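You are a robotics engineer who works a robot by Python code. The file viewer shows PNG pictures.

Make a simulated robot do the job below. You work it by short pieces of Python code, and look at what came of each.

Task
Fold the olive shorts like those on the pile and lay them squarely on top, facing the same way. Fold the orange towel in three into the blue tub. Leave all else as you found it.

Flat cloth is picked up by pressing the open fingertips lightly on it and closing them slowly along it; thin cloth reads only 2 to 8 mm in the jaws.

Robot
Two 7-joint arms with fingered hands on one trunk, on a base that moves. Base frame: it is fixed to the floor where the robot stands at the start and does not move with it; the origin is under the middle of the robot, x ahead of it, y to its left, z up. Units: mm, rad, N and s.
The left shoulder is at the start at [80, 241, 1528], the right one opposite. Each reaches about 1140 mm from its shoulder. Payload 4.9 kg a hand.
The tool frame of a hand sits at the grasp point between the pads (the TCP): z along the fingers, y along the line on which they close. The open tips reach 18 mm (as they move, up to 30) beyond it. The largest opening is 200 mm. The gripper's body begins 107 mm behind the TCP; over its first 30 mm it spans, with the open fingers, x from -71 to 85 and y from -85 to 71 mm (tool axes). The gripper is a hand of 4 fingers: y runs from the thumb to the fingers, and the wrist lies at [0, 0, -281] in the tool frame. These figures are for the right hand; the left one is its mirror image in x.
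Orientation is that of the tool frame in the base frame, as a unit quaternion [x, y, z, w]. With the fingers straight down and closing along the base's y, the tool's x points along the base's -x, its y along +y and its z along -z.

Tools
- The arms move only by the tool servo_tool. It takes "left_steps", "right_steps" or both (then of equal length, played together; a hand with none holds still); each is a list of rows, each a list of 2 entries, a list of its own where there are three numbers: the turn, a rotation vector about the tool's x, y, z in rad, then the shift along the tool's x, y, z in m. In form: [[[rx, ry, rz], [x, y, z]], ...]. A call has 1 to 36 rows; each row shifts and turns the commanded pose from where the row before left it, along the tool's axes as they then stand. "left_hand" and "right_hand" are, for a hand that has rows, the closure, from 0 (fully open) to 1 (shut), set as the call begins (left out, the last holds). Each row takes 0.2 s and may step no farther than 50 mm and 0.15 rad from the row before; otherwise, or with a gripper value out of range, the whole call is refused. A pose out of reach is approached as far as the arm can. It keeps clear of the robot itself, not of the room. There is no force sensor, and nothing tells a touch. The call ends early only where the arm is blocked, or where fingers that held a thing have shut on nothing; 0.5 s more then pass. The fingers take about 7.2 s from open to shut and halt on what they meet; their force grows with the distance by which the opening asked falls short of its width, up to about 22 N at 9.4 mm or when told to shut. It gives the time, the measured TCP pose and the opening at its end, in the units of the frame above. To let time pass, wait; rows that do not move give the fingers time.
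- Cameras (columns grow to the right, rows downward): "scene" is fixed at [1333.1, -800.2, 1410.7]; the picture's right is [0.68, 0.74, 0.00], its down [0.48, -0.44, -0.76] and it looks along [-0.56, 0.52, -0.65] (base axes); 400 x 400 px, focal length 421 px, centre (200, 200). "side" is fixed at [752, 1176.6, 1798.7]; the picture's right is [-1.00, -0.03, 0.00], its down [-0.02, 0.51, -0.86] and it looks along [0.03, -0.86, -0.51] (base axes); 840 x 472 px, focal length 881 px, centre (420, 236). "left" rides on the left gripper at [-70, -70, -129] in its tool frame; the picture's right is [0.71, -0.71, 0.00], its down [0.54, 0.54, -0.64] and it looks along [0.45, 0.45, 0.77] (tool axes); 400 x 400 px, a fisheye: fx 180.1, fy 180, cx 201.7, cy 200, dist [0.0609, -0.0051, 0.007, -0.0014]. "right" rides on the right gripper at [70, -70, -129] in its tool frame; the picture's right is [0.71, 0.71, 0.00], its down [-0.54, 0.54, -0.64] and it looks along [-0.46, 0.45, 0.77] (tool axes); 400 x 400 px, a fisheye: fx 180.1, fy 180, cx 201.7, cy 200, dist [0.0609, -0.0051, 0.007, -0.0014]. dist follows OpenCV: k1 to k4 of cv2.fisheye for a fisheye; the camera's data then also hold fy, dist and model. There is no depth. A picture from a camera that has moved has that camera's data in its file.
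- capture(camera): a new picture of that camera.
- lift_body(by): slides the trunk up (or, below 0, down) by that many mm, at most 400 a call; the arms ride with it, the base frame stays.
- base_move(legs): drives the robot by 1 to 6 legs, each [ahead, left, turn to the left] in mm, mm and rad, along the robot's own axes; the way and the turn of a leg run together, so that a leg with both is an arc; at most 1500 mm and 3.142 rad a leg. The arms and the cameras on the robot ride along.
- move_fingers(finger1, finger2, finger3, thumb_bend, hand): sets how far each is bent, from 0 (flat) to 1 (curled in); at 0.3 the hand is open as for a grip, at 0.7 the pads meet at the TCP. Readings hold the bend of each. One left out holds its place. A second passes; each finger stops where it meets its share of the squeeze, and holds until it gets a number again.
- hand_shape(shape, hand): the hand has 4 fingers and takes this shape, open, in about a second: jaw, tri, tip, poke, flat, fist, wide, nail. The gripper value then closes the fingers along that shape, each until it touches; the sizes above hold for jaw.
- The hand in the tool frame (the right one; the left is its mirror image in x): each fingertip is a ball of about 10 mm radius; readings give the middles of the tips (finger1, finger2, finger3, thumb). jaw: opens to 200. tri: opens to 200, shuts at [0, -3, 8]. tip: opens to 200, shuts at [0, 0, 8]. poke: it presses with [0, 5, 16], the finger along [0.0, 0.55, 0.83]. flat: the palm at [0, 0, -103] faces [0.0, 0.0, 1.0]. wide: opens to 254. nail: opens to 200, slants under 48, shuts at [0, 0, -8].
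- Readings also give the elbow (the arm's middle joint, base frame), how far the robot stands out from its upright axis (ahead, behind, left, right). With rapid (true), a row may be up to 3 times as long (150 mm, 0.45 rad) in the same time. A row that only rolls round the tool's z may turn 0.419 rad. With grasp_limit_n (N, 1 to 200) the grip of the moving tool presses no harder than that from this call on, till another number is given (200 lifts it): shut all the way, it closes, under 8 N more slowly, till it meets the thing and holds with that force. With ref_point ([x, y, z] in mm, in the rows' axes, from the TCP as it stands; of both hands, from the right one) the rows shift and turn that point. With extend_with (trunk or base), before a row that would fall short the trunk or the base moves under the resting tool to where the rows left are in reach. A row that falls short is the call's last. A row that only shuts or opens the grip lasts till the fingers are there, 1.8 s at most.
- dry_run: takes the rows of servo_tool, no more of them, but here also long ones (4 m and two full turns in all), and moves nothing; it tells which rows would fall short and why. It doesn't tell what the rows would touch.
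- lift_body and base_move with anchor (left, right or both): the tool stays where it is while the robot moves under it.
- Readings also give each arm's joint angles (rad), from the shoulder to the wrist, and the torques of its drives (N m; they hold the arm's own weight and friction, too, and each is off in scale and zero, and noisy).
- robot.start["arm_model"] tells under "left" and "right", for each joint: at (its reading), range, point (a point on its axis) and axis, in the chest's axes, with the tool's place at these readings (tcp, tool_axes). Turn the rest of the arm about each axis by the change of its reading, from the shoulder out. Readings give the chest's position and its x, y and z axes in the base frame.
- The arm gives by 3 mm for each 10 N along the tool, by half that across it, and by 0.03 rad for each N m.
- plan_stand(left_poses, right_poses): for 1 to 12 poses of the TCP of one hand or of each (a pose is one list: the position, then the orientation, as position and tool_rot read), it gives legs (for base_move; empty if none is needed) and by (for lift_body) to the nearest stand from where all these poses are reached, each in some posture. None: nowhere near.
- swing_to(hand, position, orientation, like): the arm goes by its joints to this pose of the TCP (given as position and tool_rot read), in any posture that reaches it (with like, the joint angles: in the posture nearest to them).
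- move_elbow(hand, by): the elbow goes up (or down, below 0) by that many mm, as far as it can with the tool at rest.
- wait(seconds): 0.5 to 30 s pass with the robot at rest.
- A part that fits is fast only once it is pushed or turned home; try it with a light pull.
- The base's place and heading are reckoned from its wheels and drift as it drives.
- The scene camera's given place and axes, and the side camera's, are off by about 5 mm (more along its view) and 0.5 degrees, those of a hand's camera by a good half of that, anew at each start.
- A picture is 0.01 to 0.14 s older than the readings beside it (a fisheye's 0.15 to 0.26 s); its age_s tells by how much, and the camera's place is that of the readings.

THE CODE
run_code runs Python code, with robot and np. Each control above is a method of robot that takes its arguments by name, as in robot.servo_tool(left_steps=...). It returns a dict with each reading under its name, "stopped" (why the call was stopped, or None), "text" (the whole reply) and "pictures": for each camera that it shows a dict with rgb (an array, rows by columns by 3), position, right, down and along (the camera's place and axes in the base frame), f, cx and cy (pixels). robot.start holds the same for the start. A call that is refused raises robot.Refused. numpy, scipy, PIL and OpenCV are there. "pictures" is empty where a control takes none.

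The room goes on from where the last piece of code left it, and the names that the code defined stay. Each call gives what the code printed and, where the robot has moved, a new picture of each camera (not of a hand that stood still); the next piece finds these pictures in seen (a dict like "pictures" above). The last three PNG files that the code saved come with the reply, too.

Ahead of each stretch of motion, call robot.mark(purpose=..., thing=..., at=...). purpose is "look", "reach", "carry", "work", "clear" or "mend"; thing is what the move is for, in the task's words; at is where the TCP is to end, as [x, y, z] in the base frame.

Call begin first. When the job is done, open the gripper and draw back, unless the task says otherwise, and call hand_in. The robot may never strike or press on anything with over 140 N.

Request:
begin()

```text
The code runs in /workdir/runs/start0.
time_s: 0.0
left_position: [664.6, 131.3, 980.8]
left_tool_rot: [0.0, 1.0, 0.001, -0.001]
left_grip_width: 199.9
left_shape: jaw
left_bend: [0.3, 0.3, 0.3, 0.3]
left_fingertips: [[-109.0, 0.3, 8.9], [-0.5, 110.3, 8.0], [110.4, -0.6, 8.1], [0.4, -110.5, 8.5]]
left_joint angles: [-1.056, 0.831, 1.438, 1.646, -0.831, -1.717, 1.091]
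left_joint torques: [0.87, 27.64, -11.48, 8.2, -0.06, -0.13, 0.2]
left_elbow: [280.0, -29.0, 1230.0]
right_position: [576.2, -357.1, 1019.7]
right_tool_rot: [-0.003, 1.0, 0.0, -0.001]
right_grip_width: 199.9
right_shape: jaw
right_bend: [0.3, 0.3, 0.3, 0.3]
right_fingertips: [[109.1, 0.2, 7.8], [-0.6, 108.9, 8.4], [-109.6, -0.5, 7.8], [-0.7, -109.9, 8.1]]
right_joint angles: [1.168, 1.386, -1.958, 1.951, 1.241, -1.29, -0.71]
right_joint torques: [1.61, 25.4, 8.2, 8.35, -0.18, 0.35, -0.14]
right_elbow: [286.0, -628.0, 1431.0]
trunk travel left (down, up): [-546.0, 294.0]
robot x, y, heading: [-1.1, -3.2, 0.002]
stands out: [780.0, 300.0, 350.0, 710.0]
chest position: [6.3, -3.7, 1528.1]
chest axes: [[1.0, 0.0, -0.0041], [0.0, 1.0, 0.0024], [0.0041, -0.0024, 1.0]]
at 0 s; pictures: scene, right, left, side
```

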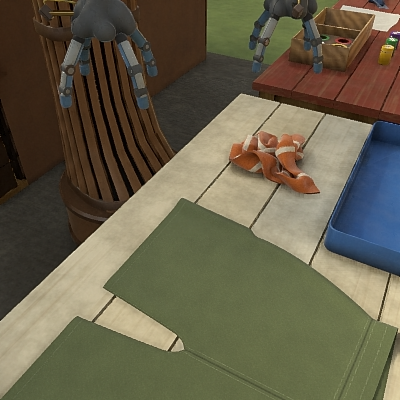

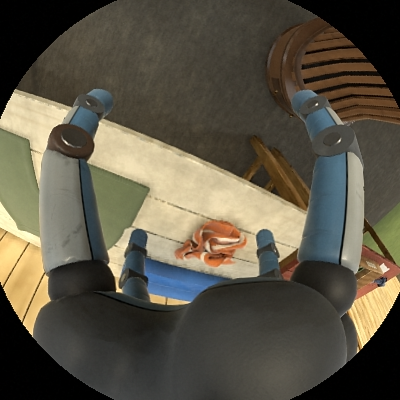

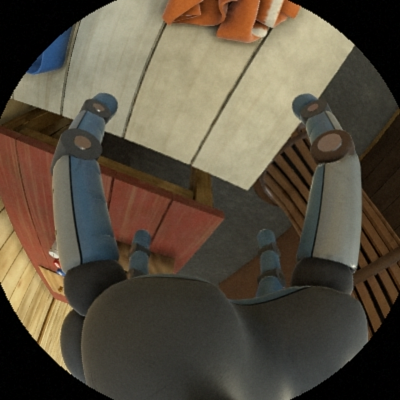

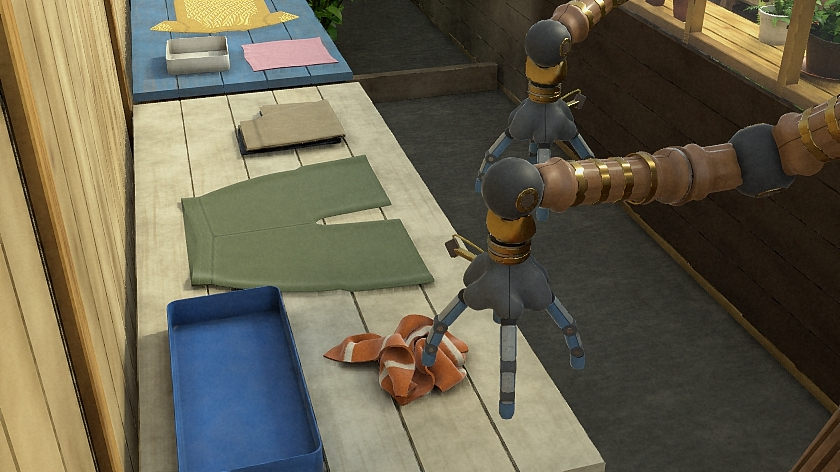

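```python
import numpy as np, cv2
from PIL import Image
print(robot.start.keys())
P=robot.start['pictures']
for k,v in P.items():
    print(k,{a:b for a,b in v.items() if a!='rgb'}, v['rgb'].shape)
def save(name,img,s=1,crop=None):
    if crop is not None:
        x0,y0,x1,y1=crop; img=img[y0:y1,x0:x1]
    im=Image.fromarray(img)
    if s!=1: im=im.resize((int(im.width*s),int(im.height*s)),Image.BICUBIC)
    im.save(name)
save('side.png',P['side']['rgb'],2)
save('scene.png',P['scene']['rgb'],3)
save('pile.png',P['side']['rgb'],7,(210,80,390,180))
print(robot.start['arm_model'])
print(robot.start['text'])
```

```text
dict_keys(['stopped', 'text', 'time_s', 'left_position', 'left_tool_rot', 'left_grip_width', 'left_shape', 'left_bend', 'left_fingertips', 'left_joint angles', 'left_joint torques', 'left_elbow', 'right_position', 'right_tool_rot', 'right_grip_width', 'right_shape', 'right_bend', 'right_fingertips', 'right_joint angles', 'right_joint torques', 'right_elbow', 'trunk travel left (down, up)', 'robot x, y, heading', 'stands out', 'chest position', 'chest axes', 'pictures', 'arm_model'])
scene {'position': array([1333.1, -800.2, 1410.7]), 'right': array([0.6765, 0.7364, 0.    ]), 'down': array([ 0.4766, -0.4379, -0.7623]), 'along': array([-0.5613,  0.5157, -0.6473]), 'f': 420.7, 'cx': 200.0, 'cy': 200.0, 'age_s': 0.045} (400, 400, 3)
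right {'position': array([ 507.4, -427.1, 1148.7]), 'right': array([-7.126e-01,  7.015e-01,  7.000e-04]), 'down': array([0.5379, 0.5457, 0.6425]), 'along': array([ 0.4503,  0.4582, -0.7663]), 'f': 180.1, 'cx': 201.7, 'cy': 200.0, 'fy': 180.0, 'dist': array([ 0.0609, -0.0051,  0.007 , -0.0014]), 'model': 'fisheye', 'age_s': 0.199} (400, 400, 3)
left {'position': array([ 734.8,   61.6, 1109.3]), 'right': array([-7.069e-01, -7.073e-01, -6.000e-04]), 'down': array([-0.5411,  0.5403,  0.6444]), 'along': array([-0.4555,  0.4558, -0.7646]), 'f': 180.1, 'cx': 201.7, 'cy': 200.0, 'fy': 180.0, 'dist': array([ 0.0609, -0.0051,  0.007 , -0.0014]), 'model': 'fisheye', 'age_s': 0.236} (400, 400, 3)
side {'position': array([ 752. , 1176.6, 1798.7]), 'right': array([-0.9995, -0.0309,  0.    ]), 'down': array([-0.0157,  0.5091, -0.8606]), 'along': array([ 0.0266, -0.8602, -0.5093]), 'f': 880.8, 'cx': 420.0, 'cy': 236.0, 'age_s': 0.043} (472, 840, 3)
{'left': {'at': [-1.05627, 0.83008, 1.43798, 1.64602, -0.83008, -1.71758, 1.08996], 'range': [[-1.8675, 1.8675], [-1.15192, 2.16421], [-2.56563, 2.56563], [0.03491, 2.56563], [-2.86234, 2.86234], [-2.00713, 2.00713], [-3.00197, 3.00197]], 'point': [[73.3, 244.9, 110.2], [73.7, 244.7, -0.1], [122.8, 158.2, -90.3], [274.9, -26.4, -296.4], [408.6, 8.7, -303.9], [654.6, 137.1, -261.6], [655.1, 136.9, -331.6]], 'axis': [[-0.0041, 0.0024, 1.0], [-0.8705, -0.4921, -0.0024], [-0.3659, 0.644, 0.6718], [0.2108, -0.6457, 0.7339], [-0.8764, -0.4574, -0.1507], [0.4618, -0.887, 0.0065], [-0.007, 0.0037, 1.0]], 'slides': [False, False, False, False, False, False, False], 'tcp': [656.6, 136.1, -542.3], 'tool_axes': [[-1.0, 0.0007, -0.007], [0.0007, 1.0, -0.0037], [0.007, -0.0037, -1.0]]}, 'right': {'at': [1.16797, 1.38632, -1.95808, 1.95075, 1.24006, -1.2905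, -0.71087], 'range': [[-1.8675, 1.8675], [-1.15192, 2.16421], [-2.56563, 2.56563], [0.03491, 2.56563], [-2.86234, 2.86234], [-2.00713, 2.00713], [-3.00197, 3.00197]], 'point': [[73.3, -237.0, 111.3], [73.7, -237.2, 1.0], [125.5, -358.6, -23.1], [280.6, -624.2, -94.6], [390.6, -555.9, -143.6], [565.8, -350.7, -221.1], [566.3, -351.0, -291.1]], 'axis': [[0.0041, -0.0024, -1.0], [-0.9199, -0.3921, -0.0028], [0.3862, -0.9048, -0.1797], [0.4103, -0.006, 0.9119], [0.624, 0.731, -0.2759], [0.7622, -0.6473, 0.0089], [0.0072, -0.0052, -1.0]], 'slides': [False, False, False, False, False, False, False], 'tcp': [567.8, -352.1, -501.8], 'tool_axes': [[-1.0, -0.0069, -0.0072], [-0.0068, 1.0, -0.0053], [0.0072, -0.0052, -1.0]]}}
time_s: 0.0
left_position: [664.6, 131.3, 980.8]
left_tool_rot: [0.0, 1.0, 0.001, -0.001]
left_grip_width: 199.9
left_shape: jaw
left_bend: [0.3, 0.3, 0.3, 0.3]
left_fingertips: [[-109.0, 0.3, 8.9], [-0.5, 110.3, 8.0], [110.4, -0.6, 8.1], [0.4, -110.5, 8.5]]
left_joint angles: [-1.056, 0.831, 1.438, 1.646, -0.831, -1.717, 1.091]
left_joint torques: [0.87, 27.64, -11.48, 8.2, -0.06, -0.13, 0.2]
left_elbow: [280.0, -29.0, 1230.0]
right_position: [576.2, -357.1, 1019.7]
right_tool_rot: [-0.003, 1.0, 0.0, -0.001]
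right_grip_width: 199.9
right_shape: jaw
right_bend: [0.3, 0.3, 0.3, 0.3]
right_fingertips: [[109.1, 0.2, 7.8], [-0.6, 108.9, 8.4], [-109.6, -0.5, 7.8], [-0.7, -109.9, 8.1]]
right_joint angles: [1.168, 1.386, -1.958, 1.951, 1.241, -1.29, -0.71]
right_joint torques: [1.61, 25.4, 8.2, 8.35, -0.18, 0.35, -0.14]
right_elbow: [286.0, -628.0, 1431.0]
trunk travel left (down, up): [-546.0, 294.0]
robot x, y, heading: [-1.1, -3.2, 0.002]
stands out: [780.0, 300.0, 350.0, 710.0]
chest position: [6.3, -3.7, 1528.1]
chest axes: [[1.0, 0.0, -0.0041], [0.0, 1.0, 0.0024], [0.0041, -0.0024, 1.0]]
at 0 s; pictures: side.png, scene.png, pile.png
```

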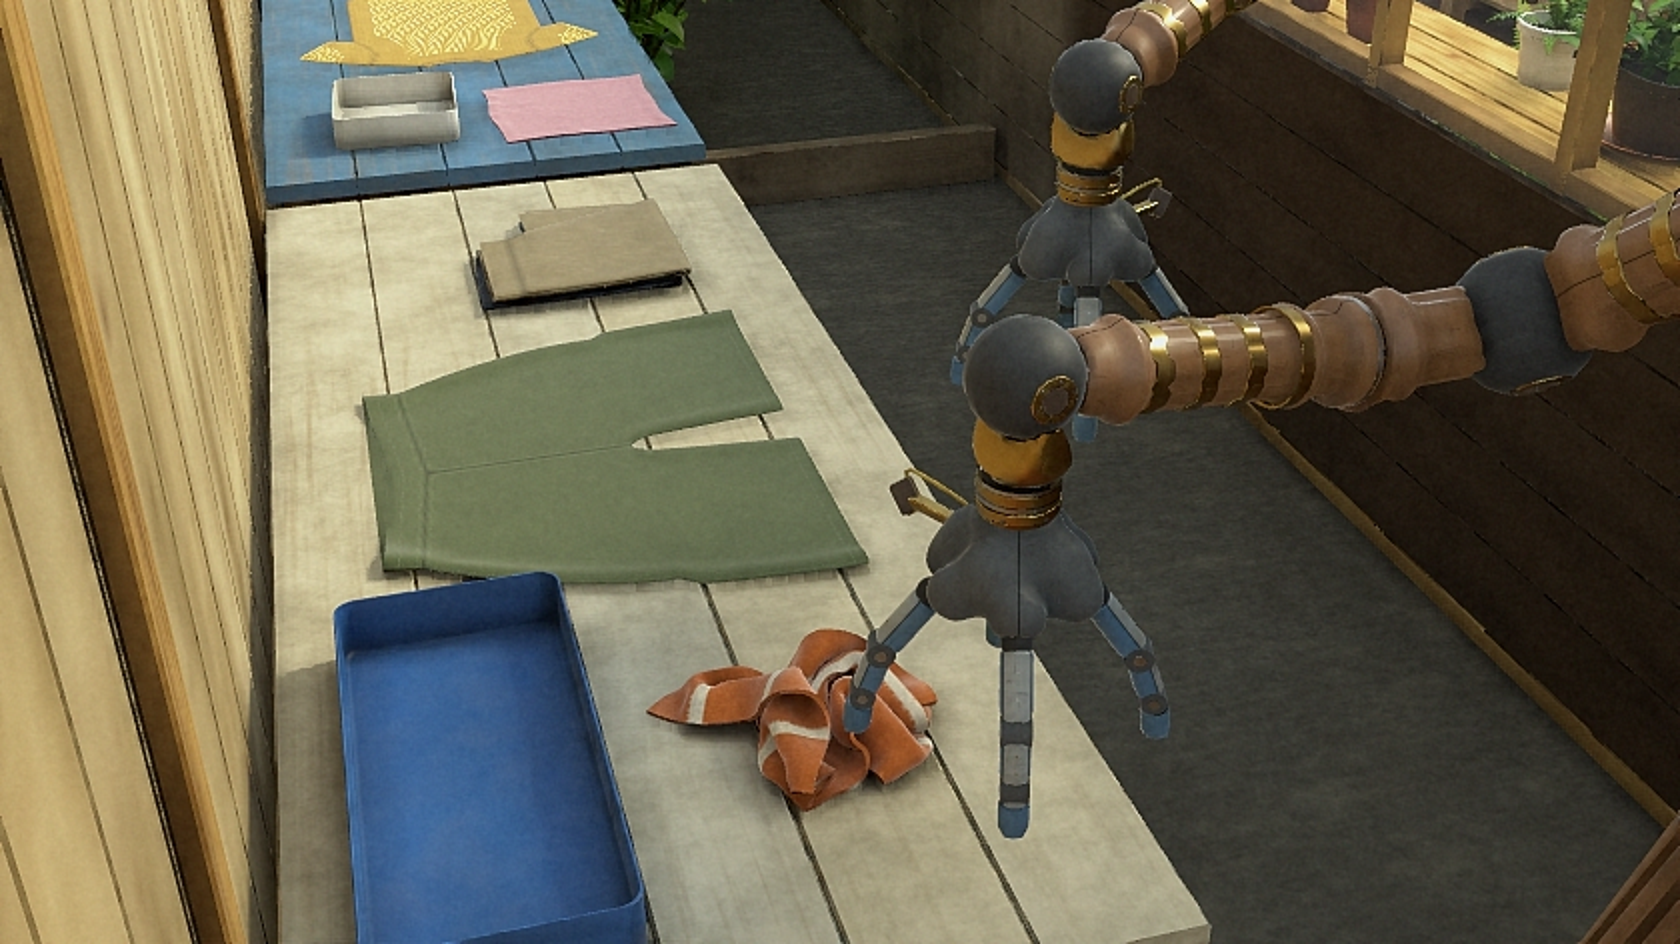

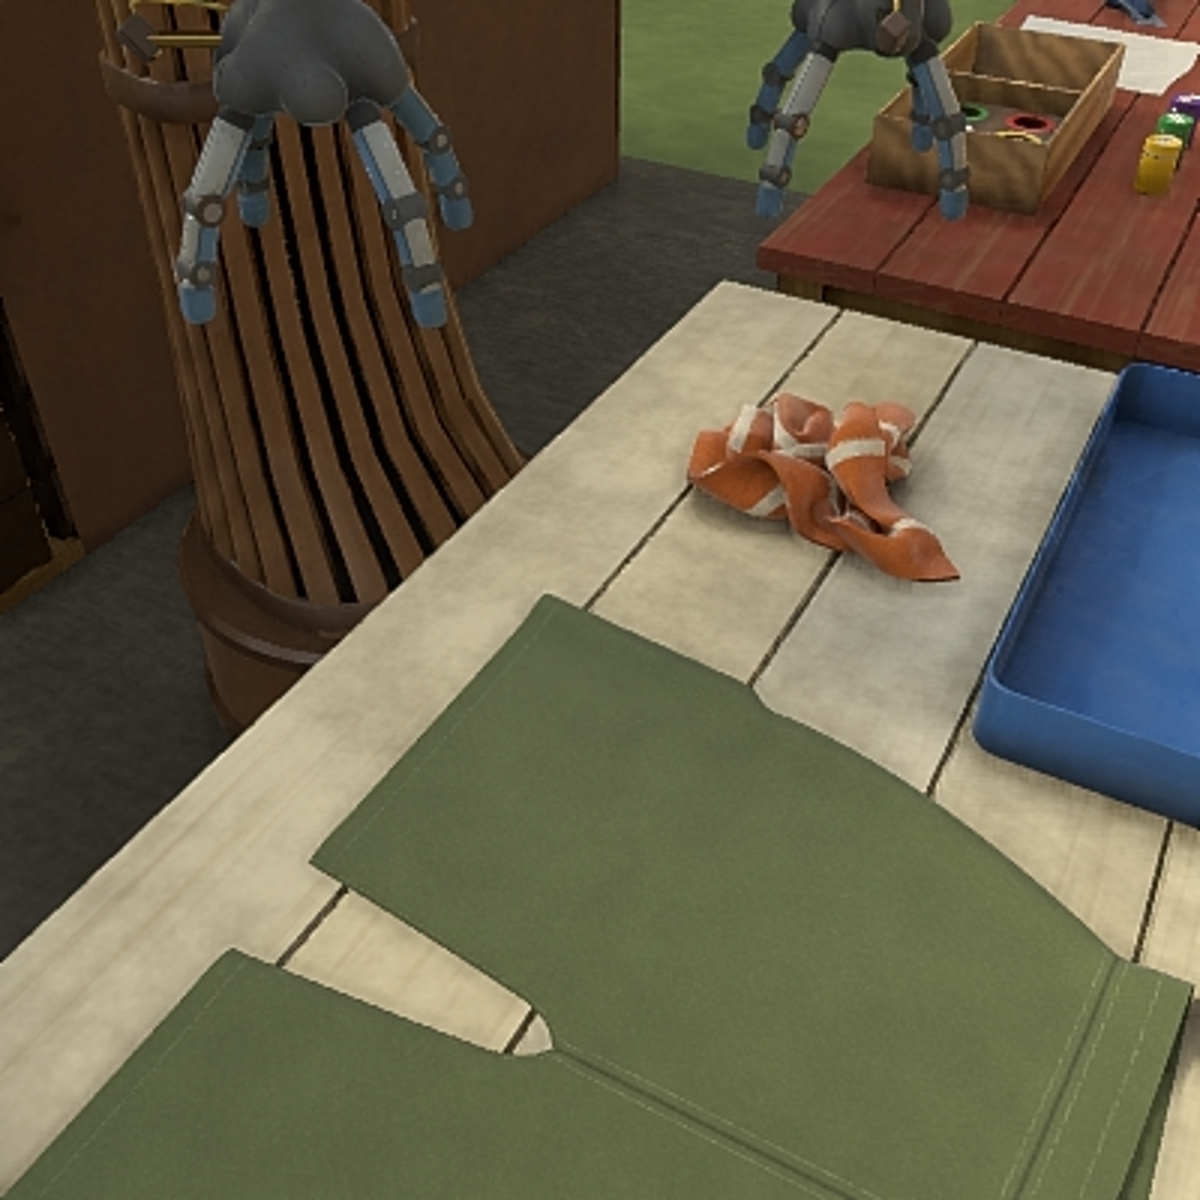

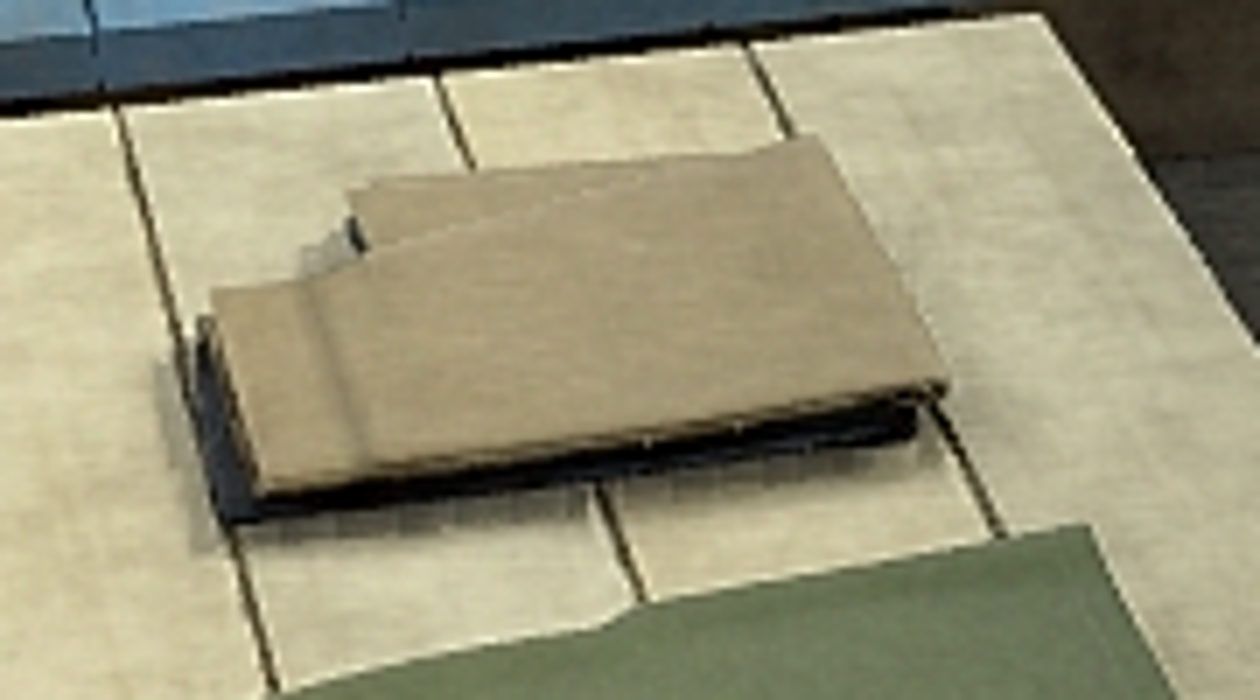

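```python
def ray(c,u,v):
    x=(u-c['cx'])/c['f']; y=(v-c['cy'])/c.get('fy',c['f'])
    if c.get('model')=='fisheye':
        rd=np.hypot(x,y); th=rd; k=c['dist']
        for _ in range(20):
            th=th-(th*(1+k[0]*th**2+k[1]*th**4+k[2]*th**6+k[3]*th**8)-rd)/(1+3*k[0]*th**2+5*k[1]*th**4+7*k[2]*th**6+9*k[3]*th**8)
        s=np.sin(th)/max(rd,1e-9)
        d=x*s*c['right']+y*s*c['down']+np.cos(th)*c['along']
    else:
        d=x*c['right']+y*c['down']+c['along']
    return np.array(c['position'],float),d/np.linalg.norm(d)
def proj(c,p):
    p=np.asarray(p,float)-c['position']
    x=p@c['right'];y=p@c['down'];z=p@c['along']
    if c.get('model')=='fisheye':
        r=np.hypot(x,y);th=np.arctan2(r,z);k=c['dist']
        rd=th*(1+k[0]*th**2+k[1]*th**4+k[2]*th**6+k[3]*th**8)
        s=rd/np.maximum(r,1e-9)
        return np.stack([c['cx']+c['f']*x*s,c['cy']+c['fy']*y*s],-1)
    z=np.where(z>1,z,1e-3)
    return np.stack([c['cx']+c['f']*x/z,c['cy']+c['f']*y/z],-1)
def onz(c,u,v,z):
    o,d=ray(c,u,v); return o+d*(z-o[2])/d[2]
def tri(*rs):
    A=np.zeros((3,3));b=np.zeros(3)
    for o,d in rs:
        M=np.eye(3)-np.outer(d,d);A+=M;b+=M@o
    p=np.linalg.solve(A,b)
    return p,[round(float(np.linalg.norm(np.cross(p-o,d))),1) for o,d in rs]
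np.set_printoptions(precision=1,suppress=True,linewidth=150)
pairs={'hemL_out':((867,563),(546,594)),'hemL_in':((802,438),(310,862)),'hemR_in':((781,408),(233,948)),'crotch':((632,446),(553,1048)),'tablecorner':((1210,926),(724,280)),'waistL':((383,570),(1192,986)),'towel tip':((647,712),(959,577))}
for k,(a,b) in pairs.items():
    print(k,tri(ray(P['side'],a[0]/2,a[1]/2),ray(P['scene'],b[0]/3,b[1]/3)))
def topview(c,z,x0,x1,y0,y1,s=1.0,grid=100):
    # image: up = +x, left = +y
    xs=np.arange(x1,x0,-1/s); ys=np.arange(y1,y0,-1/s)
    X,Y=np.meshgrid(xs,ys,indexing='ij')
    uv=proj(c,np.stack([X,Y,np.full_like(X,z)],-1)).astype(np.float32)-0.5
    im=cv2.remap(c['rgb'],uv[...,0],uv[...,1],cv2.INTER_CUBIC)
    im=np.ascontiguousarray(im)
    if grid:
        ov=im.copy()
        for x in range(int(np.ceil(x0/grid))*grid,int(x1)+1,grid):
            r=int(round((x1-x)*s)); cv2.line(ov,(0,r),(im.shape[1],r),(255,255,255),1)
        for y in range(int(np.ceil(y0/grid))*grid,int(y1)+1,grid):
            q=int(round((y1-y)*s)); cv2.line(ov,(q,0),(q,im.shape[0]),(255,255,255),1)
        im=cv2.addWeighted(ov,0.35,im,0.65,0)
        for x in range(int(np.ceil(x0/grid))*grid,int(x1)+1,grid):
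            r=int(round((x1-x)*s)); cv2.putText(im,str(x),(2,r-2),0,0.4,(255,255,0),1)
        for y in range(int(np.ceil(y0/grid))*grid,int(y1)+1,grid):
            q=int(round((y1-y)*s)); cv2.putText(im,str(y),(q+2,12),0,0.4,(255,255,0),1)
    return im
```

```text
hemL_out (array([ 769.6, -336. ,  796.1]), [1.8, 1.8])
hemL_in (array([ 853.1, -603.2,  788.4]), [2.3, 2.3])
hemR_in (array([ 880.3, -670. ,  792.3]), [0.8, 0.8])
crotch (array([1048.3, -575.8,  790.3]), [2.6, 2.6])
tablecorner (array([491.2, 158. , 787.8]), [1.9, 1.9])
waistL (array([1263.7, -297.6,  801.6]), [1.6, 1.6])
towel tip (array([966.2, -86.4, 794.1]), [0.7, 0.7])
at 0 s; pictures: none, as the robot has not moved
```

```python
ZT=787
save('top_side.png',topview(P['side'],ZT+4,400,1600,-1700,300,0.8))
save('top_scene.png',topview(P['scene'],ZT+4,400,1500,-900,300,0.9))
save('top_pile.png',topview(P['side'],ZT+25,800,1350,-1500,-950,2,50))
```

```text
at 0 s; pictures: top_side.png, top_scene.png, top_pile.png
```

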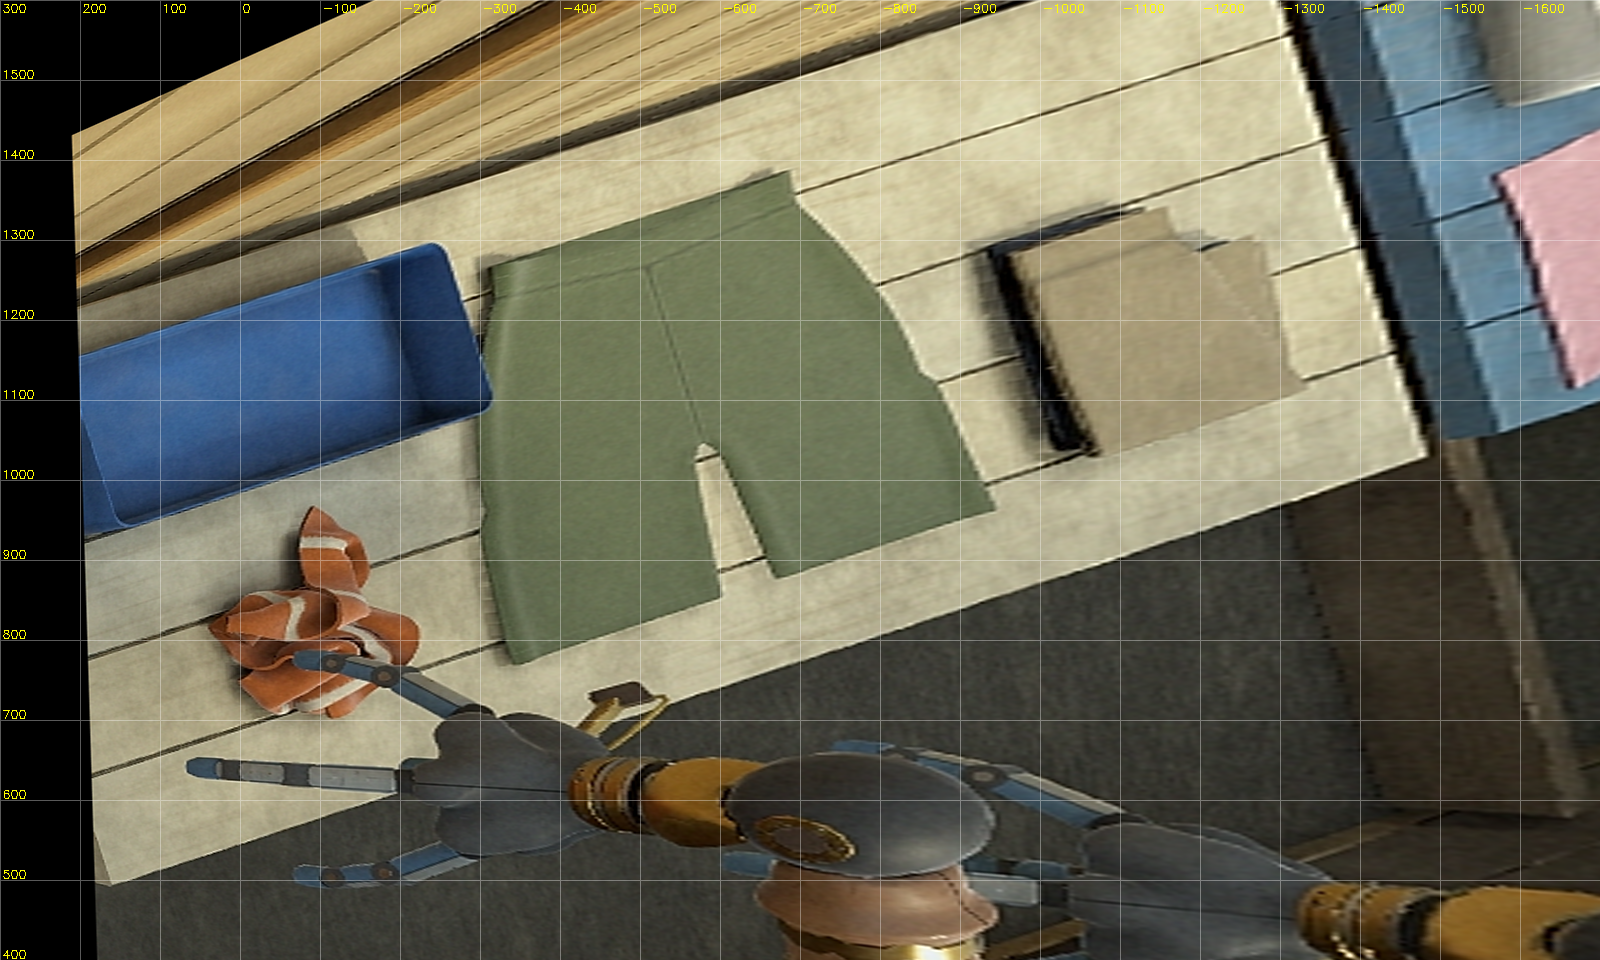

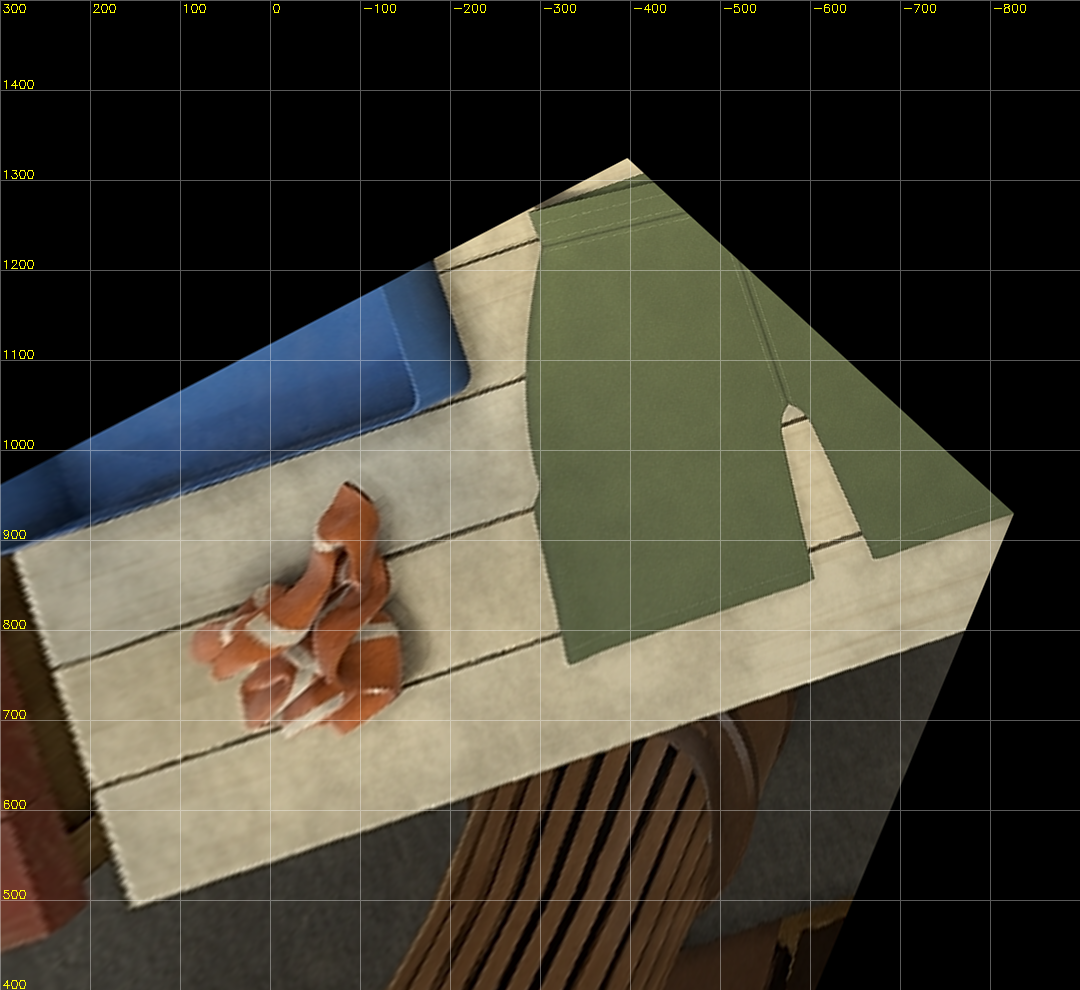

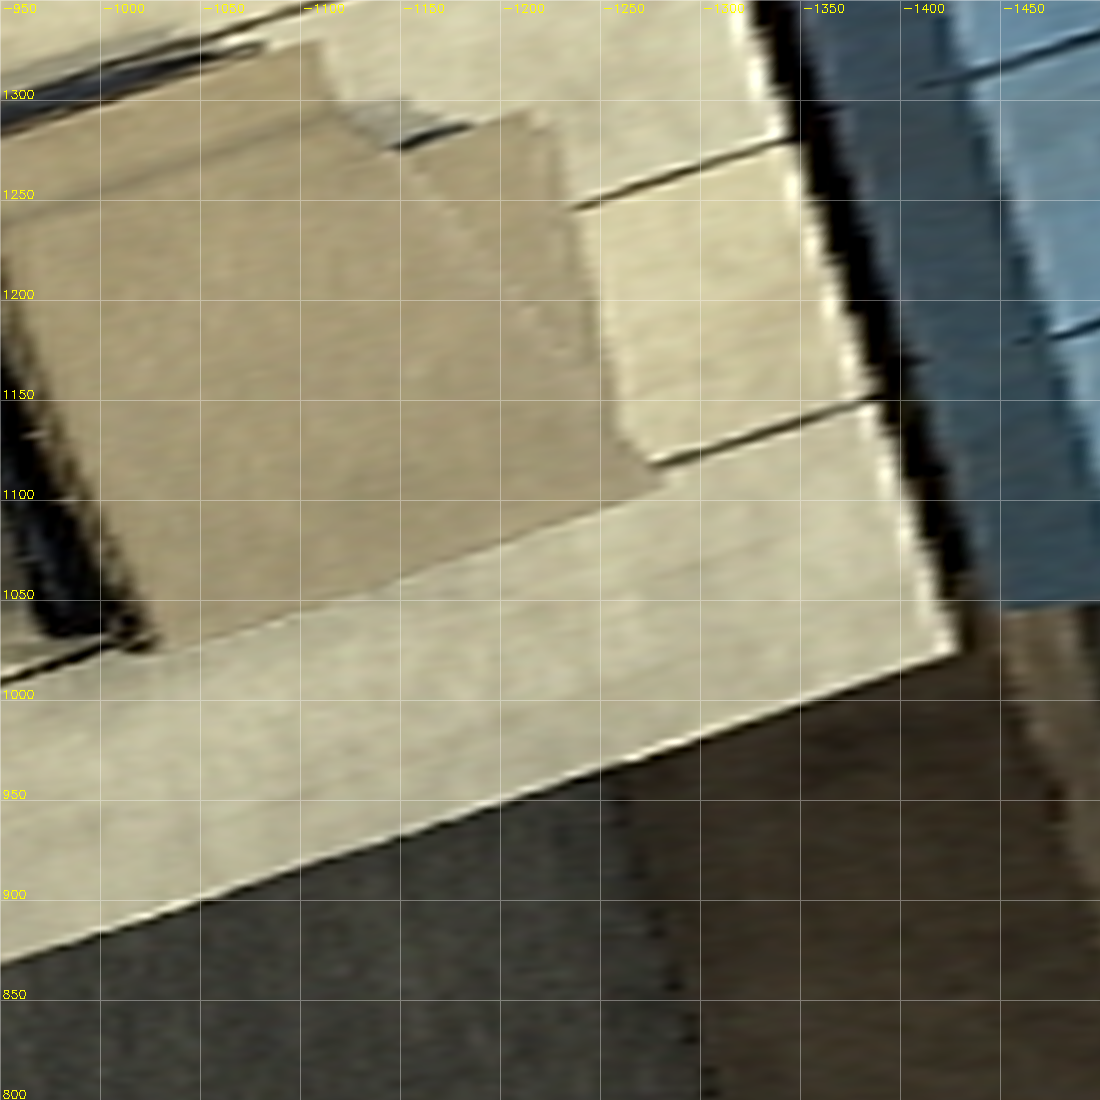

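```python
a=onz(P['side'],1210/2,926/2,ZT); b=onz(P['side'],718/2,164/2,ZT)
print(a,b,np.degrees(np.arctan2(b[0]-a[0],a[1]-b[1])))
a2=onz(P['scene'],724/3,280/3,ZT); b2=onz(P['scene'],0,964/3,ZT)
print(a2,b2,np.degrees(np.arctan2(b2[0]-a2[0],a2[1]-b2[1])))
TH=np.radians(18.0)
RT=np.array([[np.cos(TH),-np.sin(TH),0],[np.sin(TH),np.cos(TH),0],[0,0,1]])
def T2B(p): return np.asarray(p,float)@RT.T
def B2T(p): return np.asarray(p,float)@RT
def camT(c):
    d=dict(c)
    for k in('position','right','down','along'): d[k]=B2T(c[k])
    return d
PT={k:camT(v) for k,v in P.items()}
print(B2T(a),B2T(b),B2T(a2),B2T(b2))
save('top_side.png',topview(PT['side'],ZT+4,450,1350,-1850,100,0.9))
save('top_scene.png',topview(PT['scene'],ZT+4,450,1350,-1100,100,1))
save('top_right.png',topview(PT['right'],ZT+4,450,1350,-1850,100,0.8))
```

```text
[492.7 158.8 787. ] [ 1029.9 -1493.6   787. ] 18.00908699802392
[487.3 160.1 787. ] [ 796.9 -771.9  787. ] 18.37485599643869
[517.7  -1.2 787. ] [  517.9 -1738.8   787. ] [513.    1.7 787. ] [ 519.4 -980.4  787. ]
at 0 s; pictures: top_side.png, top_scene.png, top_right.png
```

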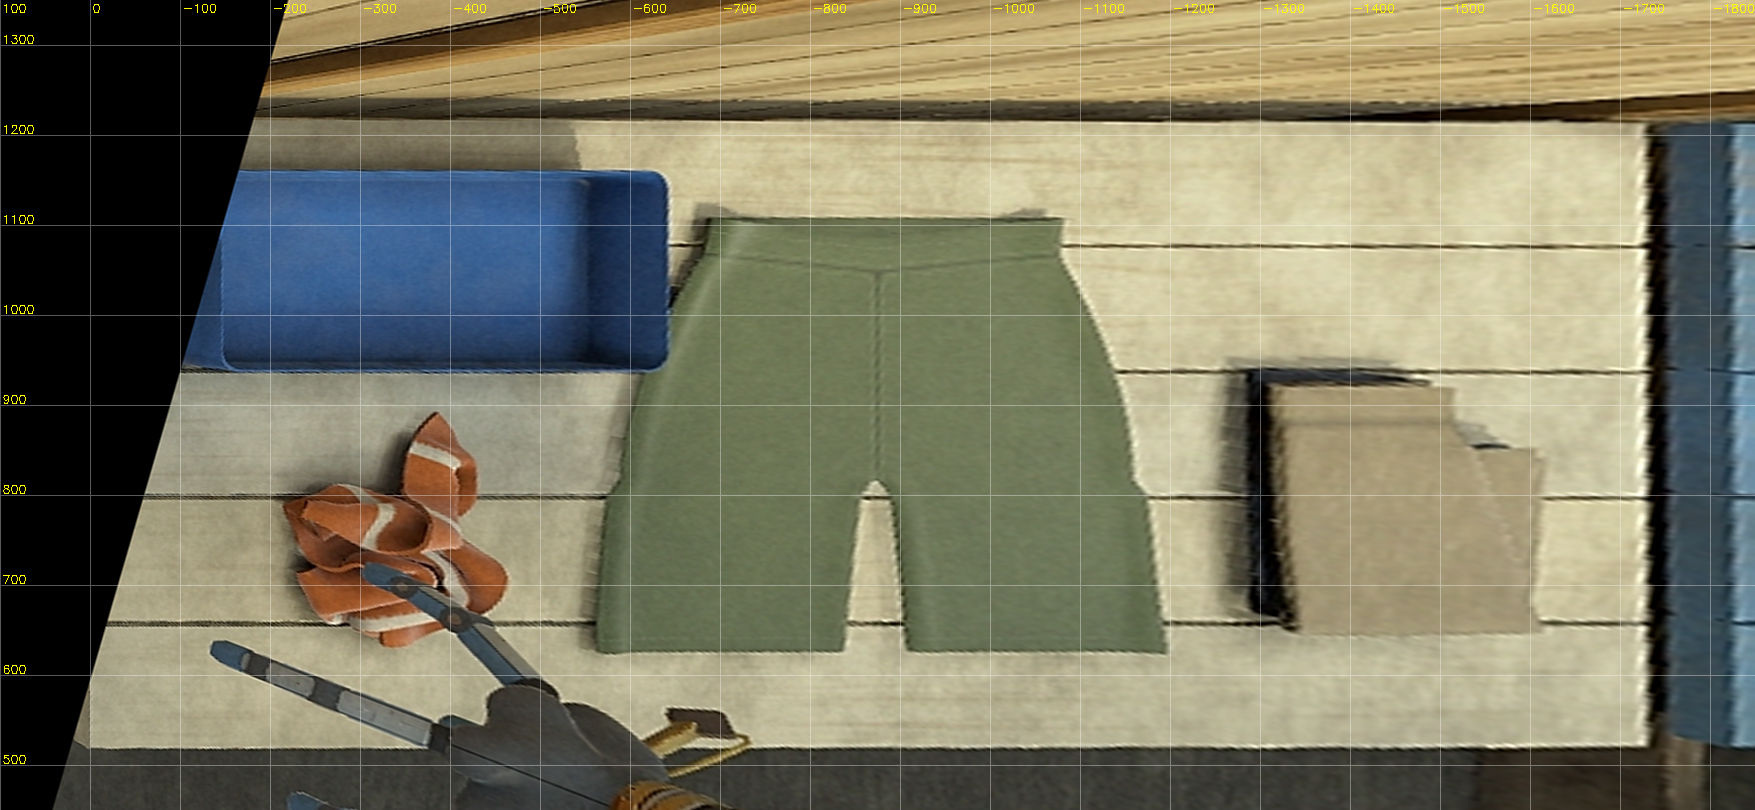

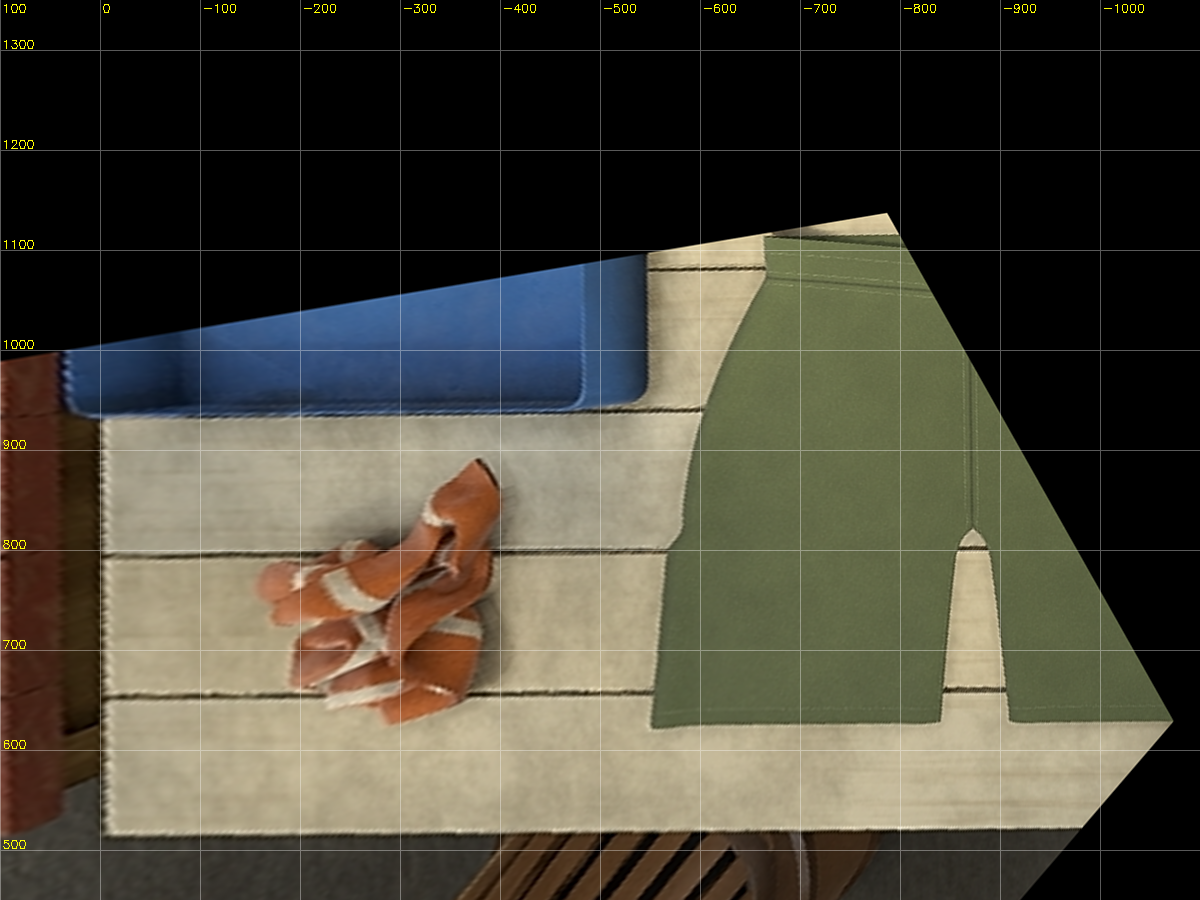

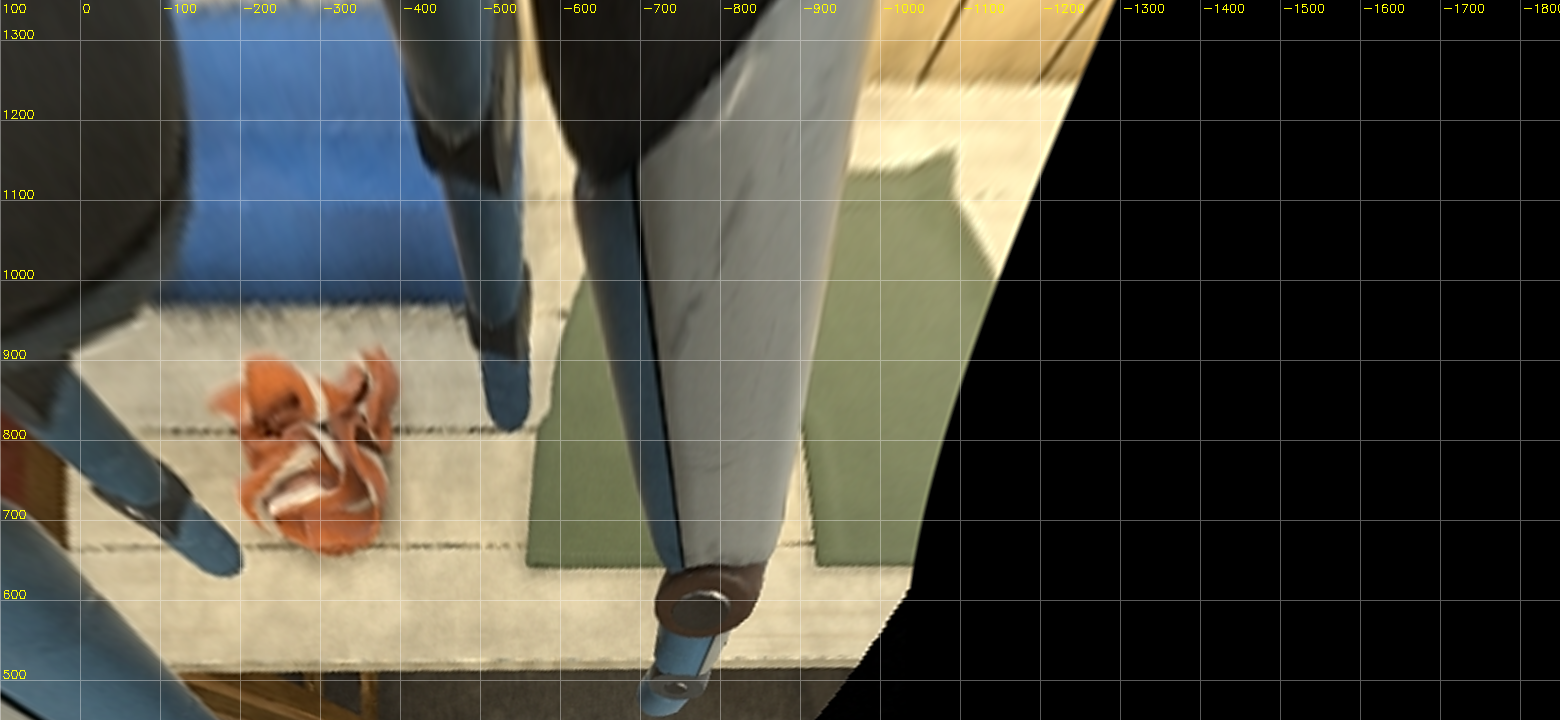

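```python
save('l.png',P['left']['rgb'],3)
save('r.png',P['right']['rgb'],3)
from scipy.spatial.transform import Rotation as Rot
def tips(st,h):
    R=Rot.from_quat(st[h+'_tool_rot']).as_matrix()
    return np.array(st[h+'_position'])+np.array(st[h+'_fingertips'])@R.T
ims=[]
for cam,crop,s in (('side',(410,130,610,430),3),('scene',(40,0,340,130),4)):
    im=cv2.resize(P[cam]['rgb'][crop[1]:crop[3],crop[0]:crop[2]],None,fx=s,fy=s,interpolation=cv2.INTER_CUBIC)
    for h in('left','right'):
        for t in tips(robot.start,h):
            u=(proj(P[cam],t)-crop[:2])*s
            cv2.circle(im,(int(u[0]),int(u[1])),2,(255,0,0),-1)
            cv2.circle(im,(int(u[0]),int(u[1])),int(10*P[cam]['f']*s/((t-P[cam]['position'])@P[cam]['along'])),(255,0,0),1)
    ims.append(im)
W=np.zeros((900,1800,3),np.uint8);W[:900,:600]=ims[0];W[:520,600:]=ims[1]
save('tips.png',W)
```

```text
at 0 s; pictures: l.png, r.png, tips.png
```

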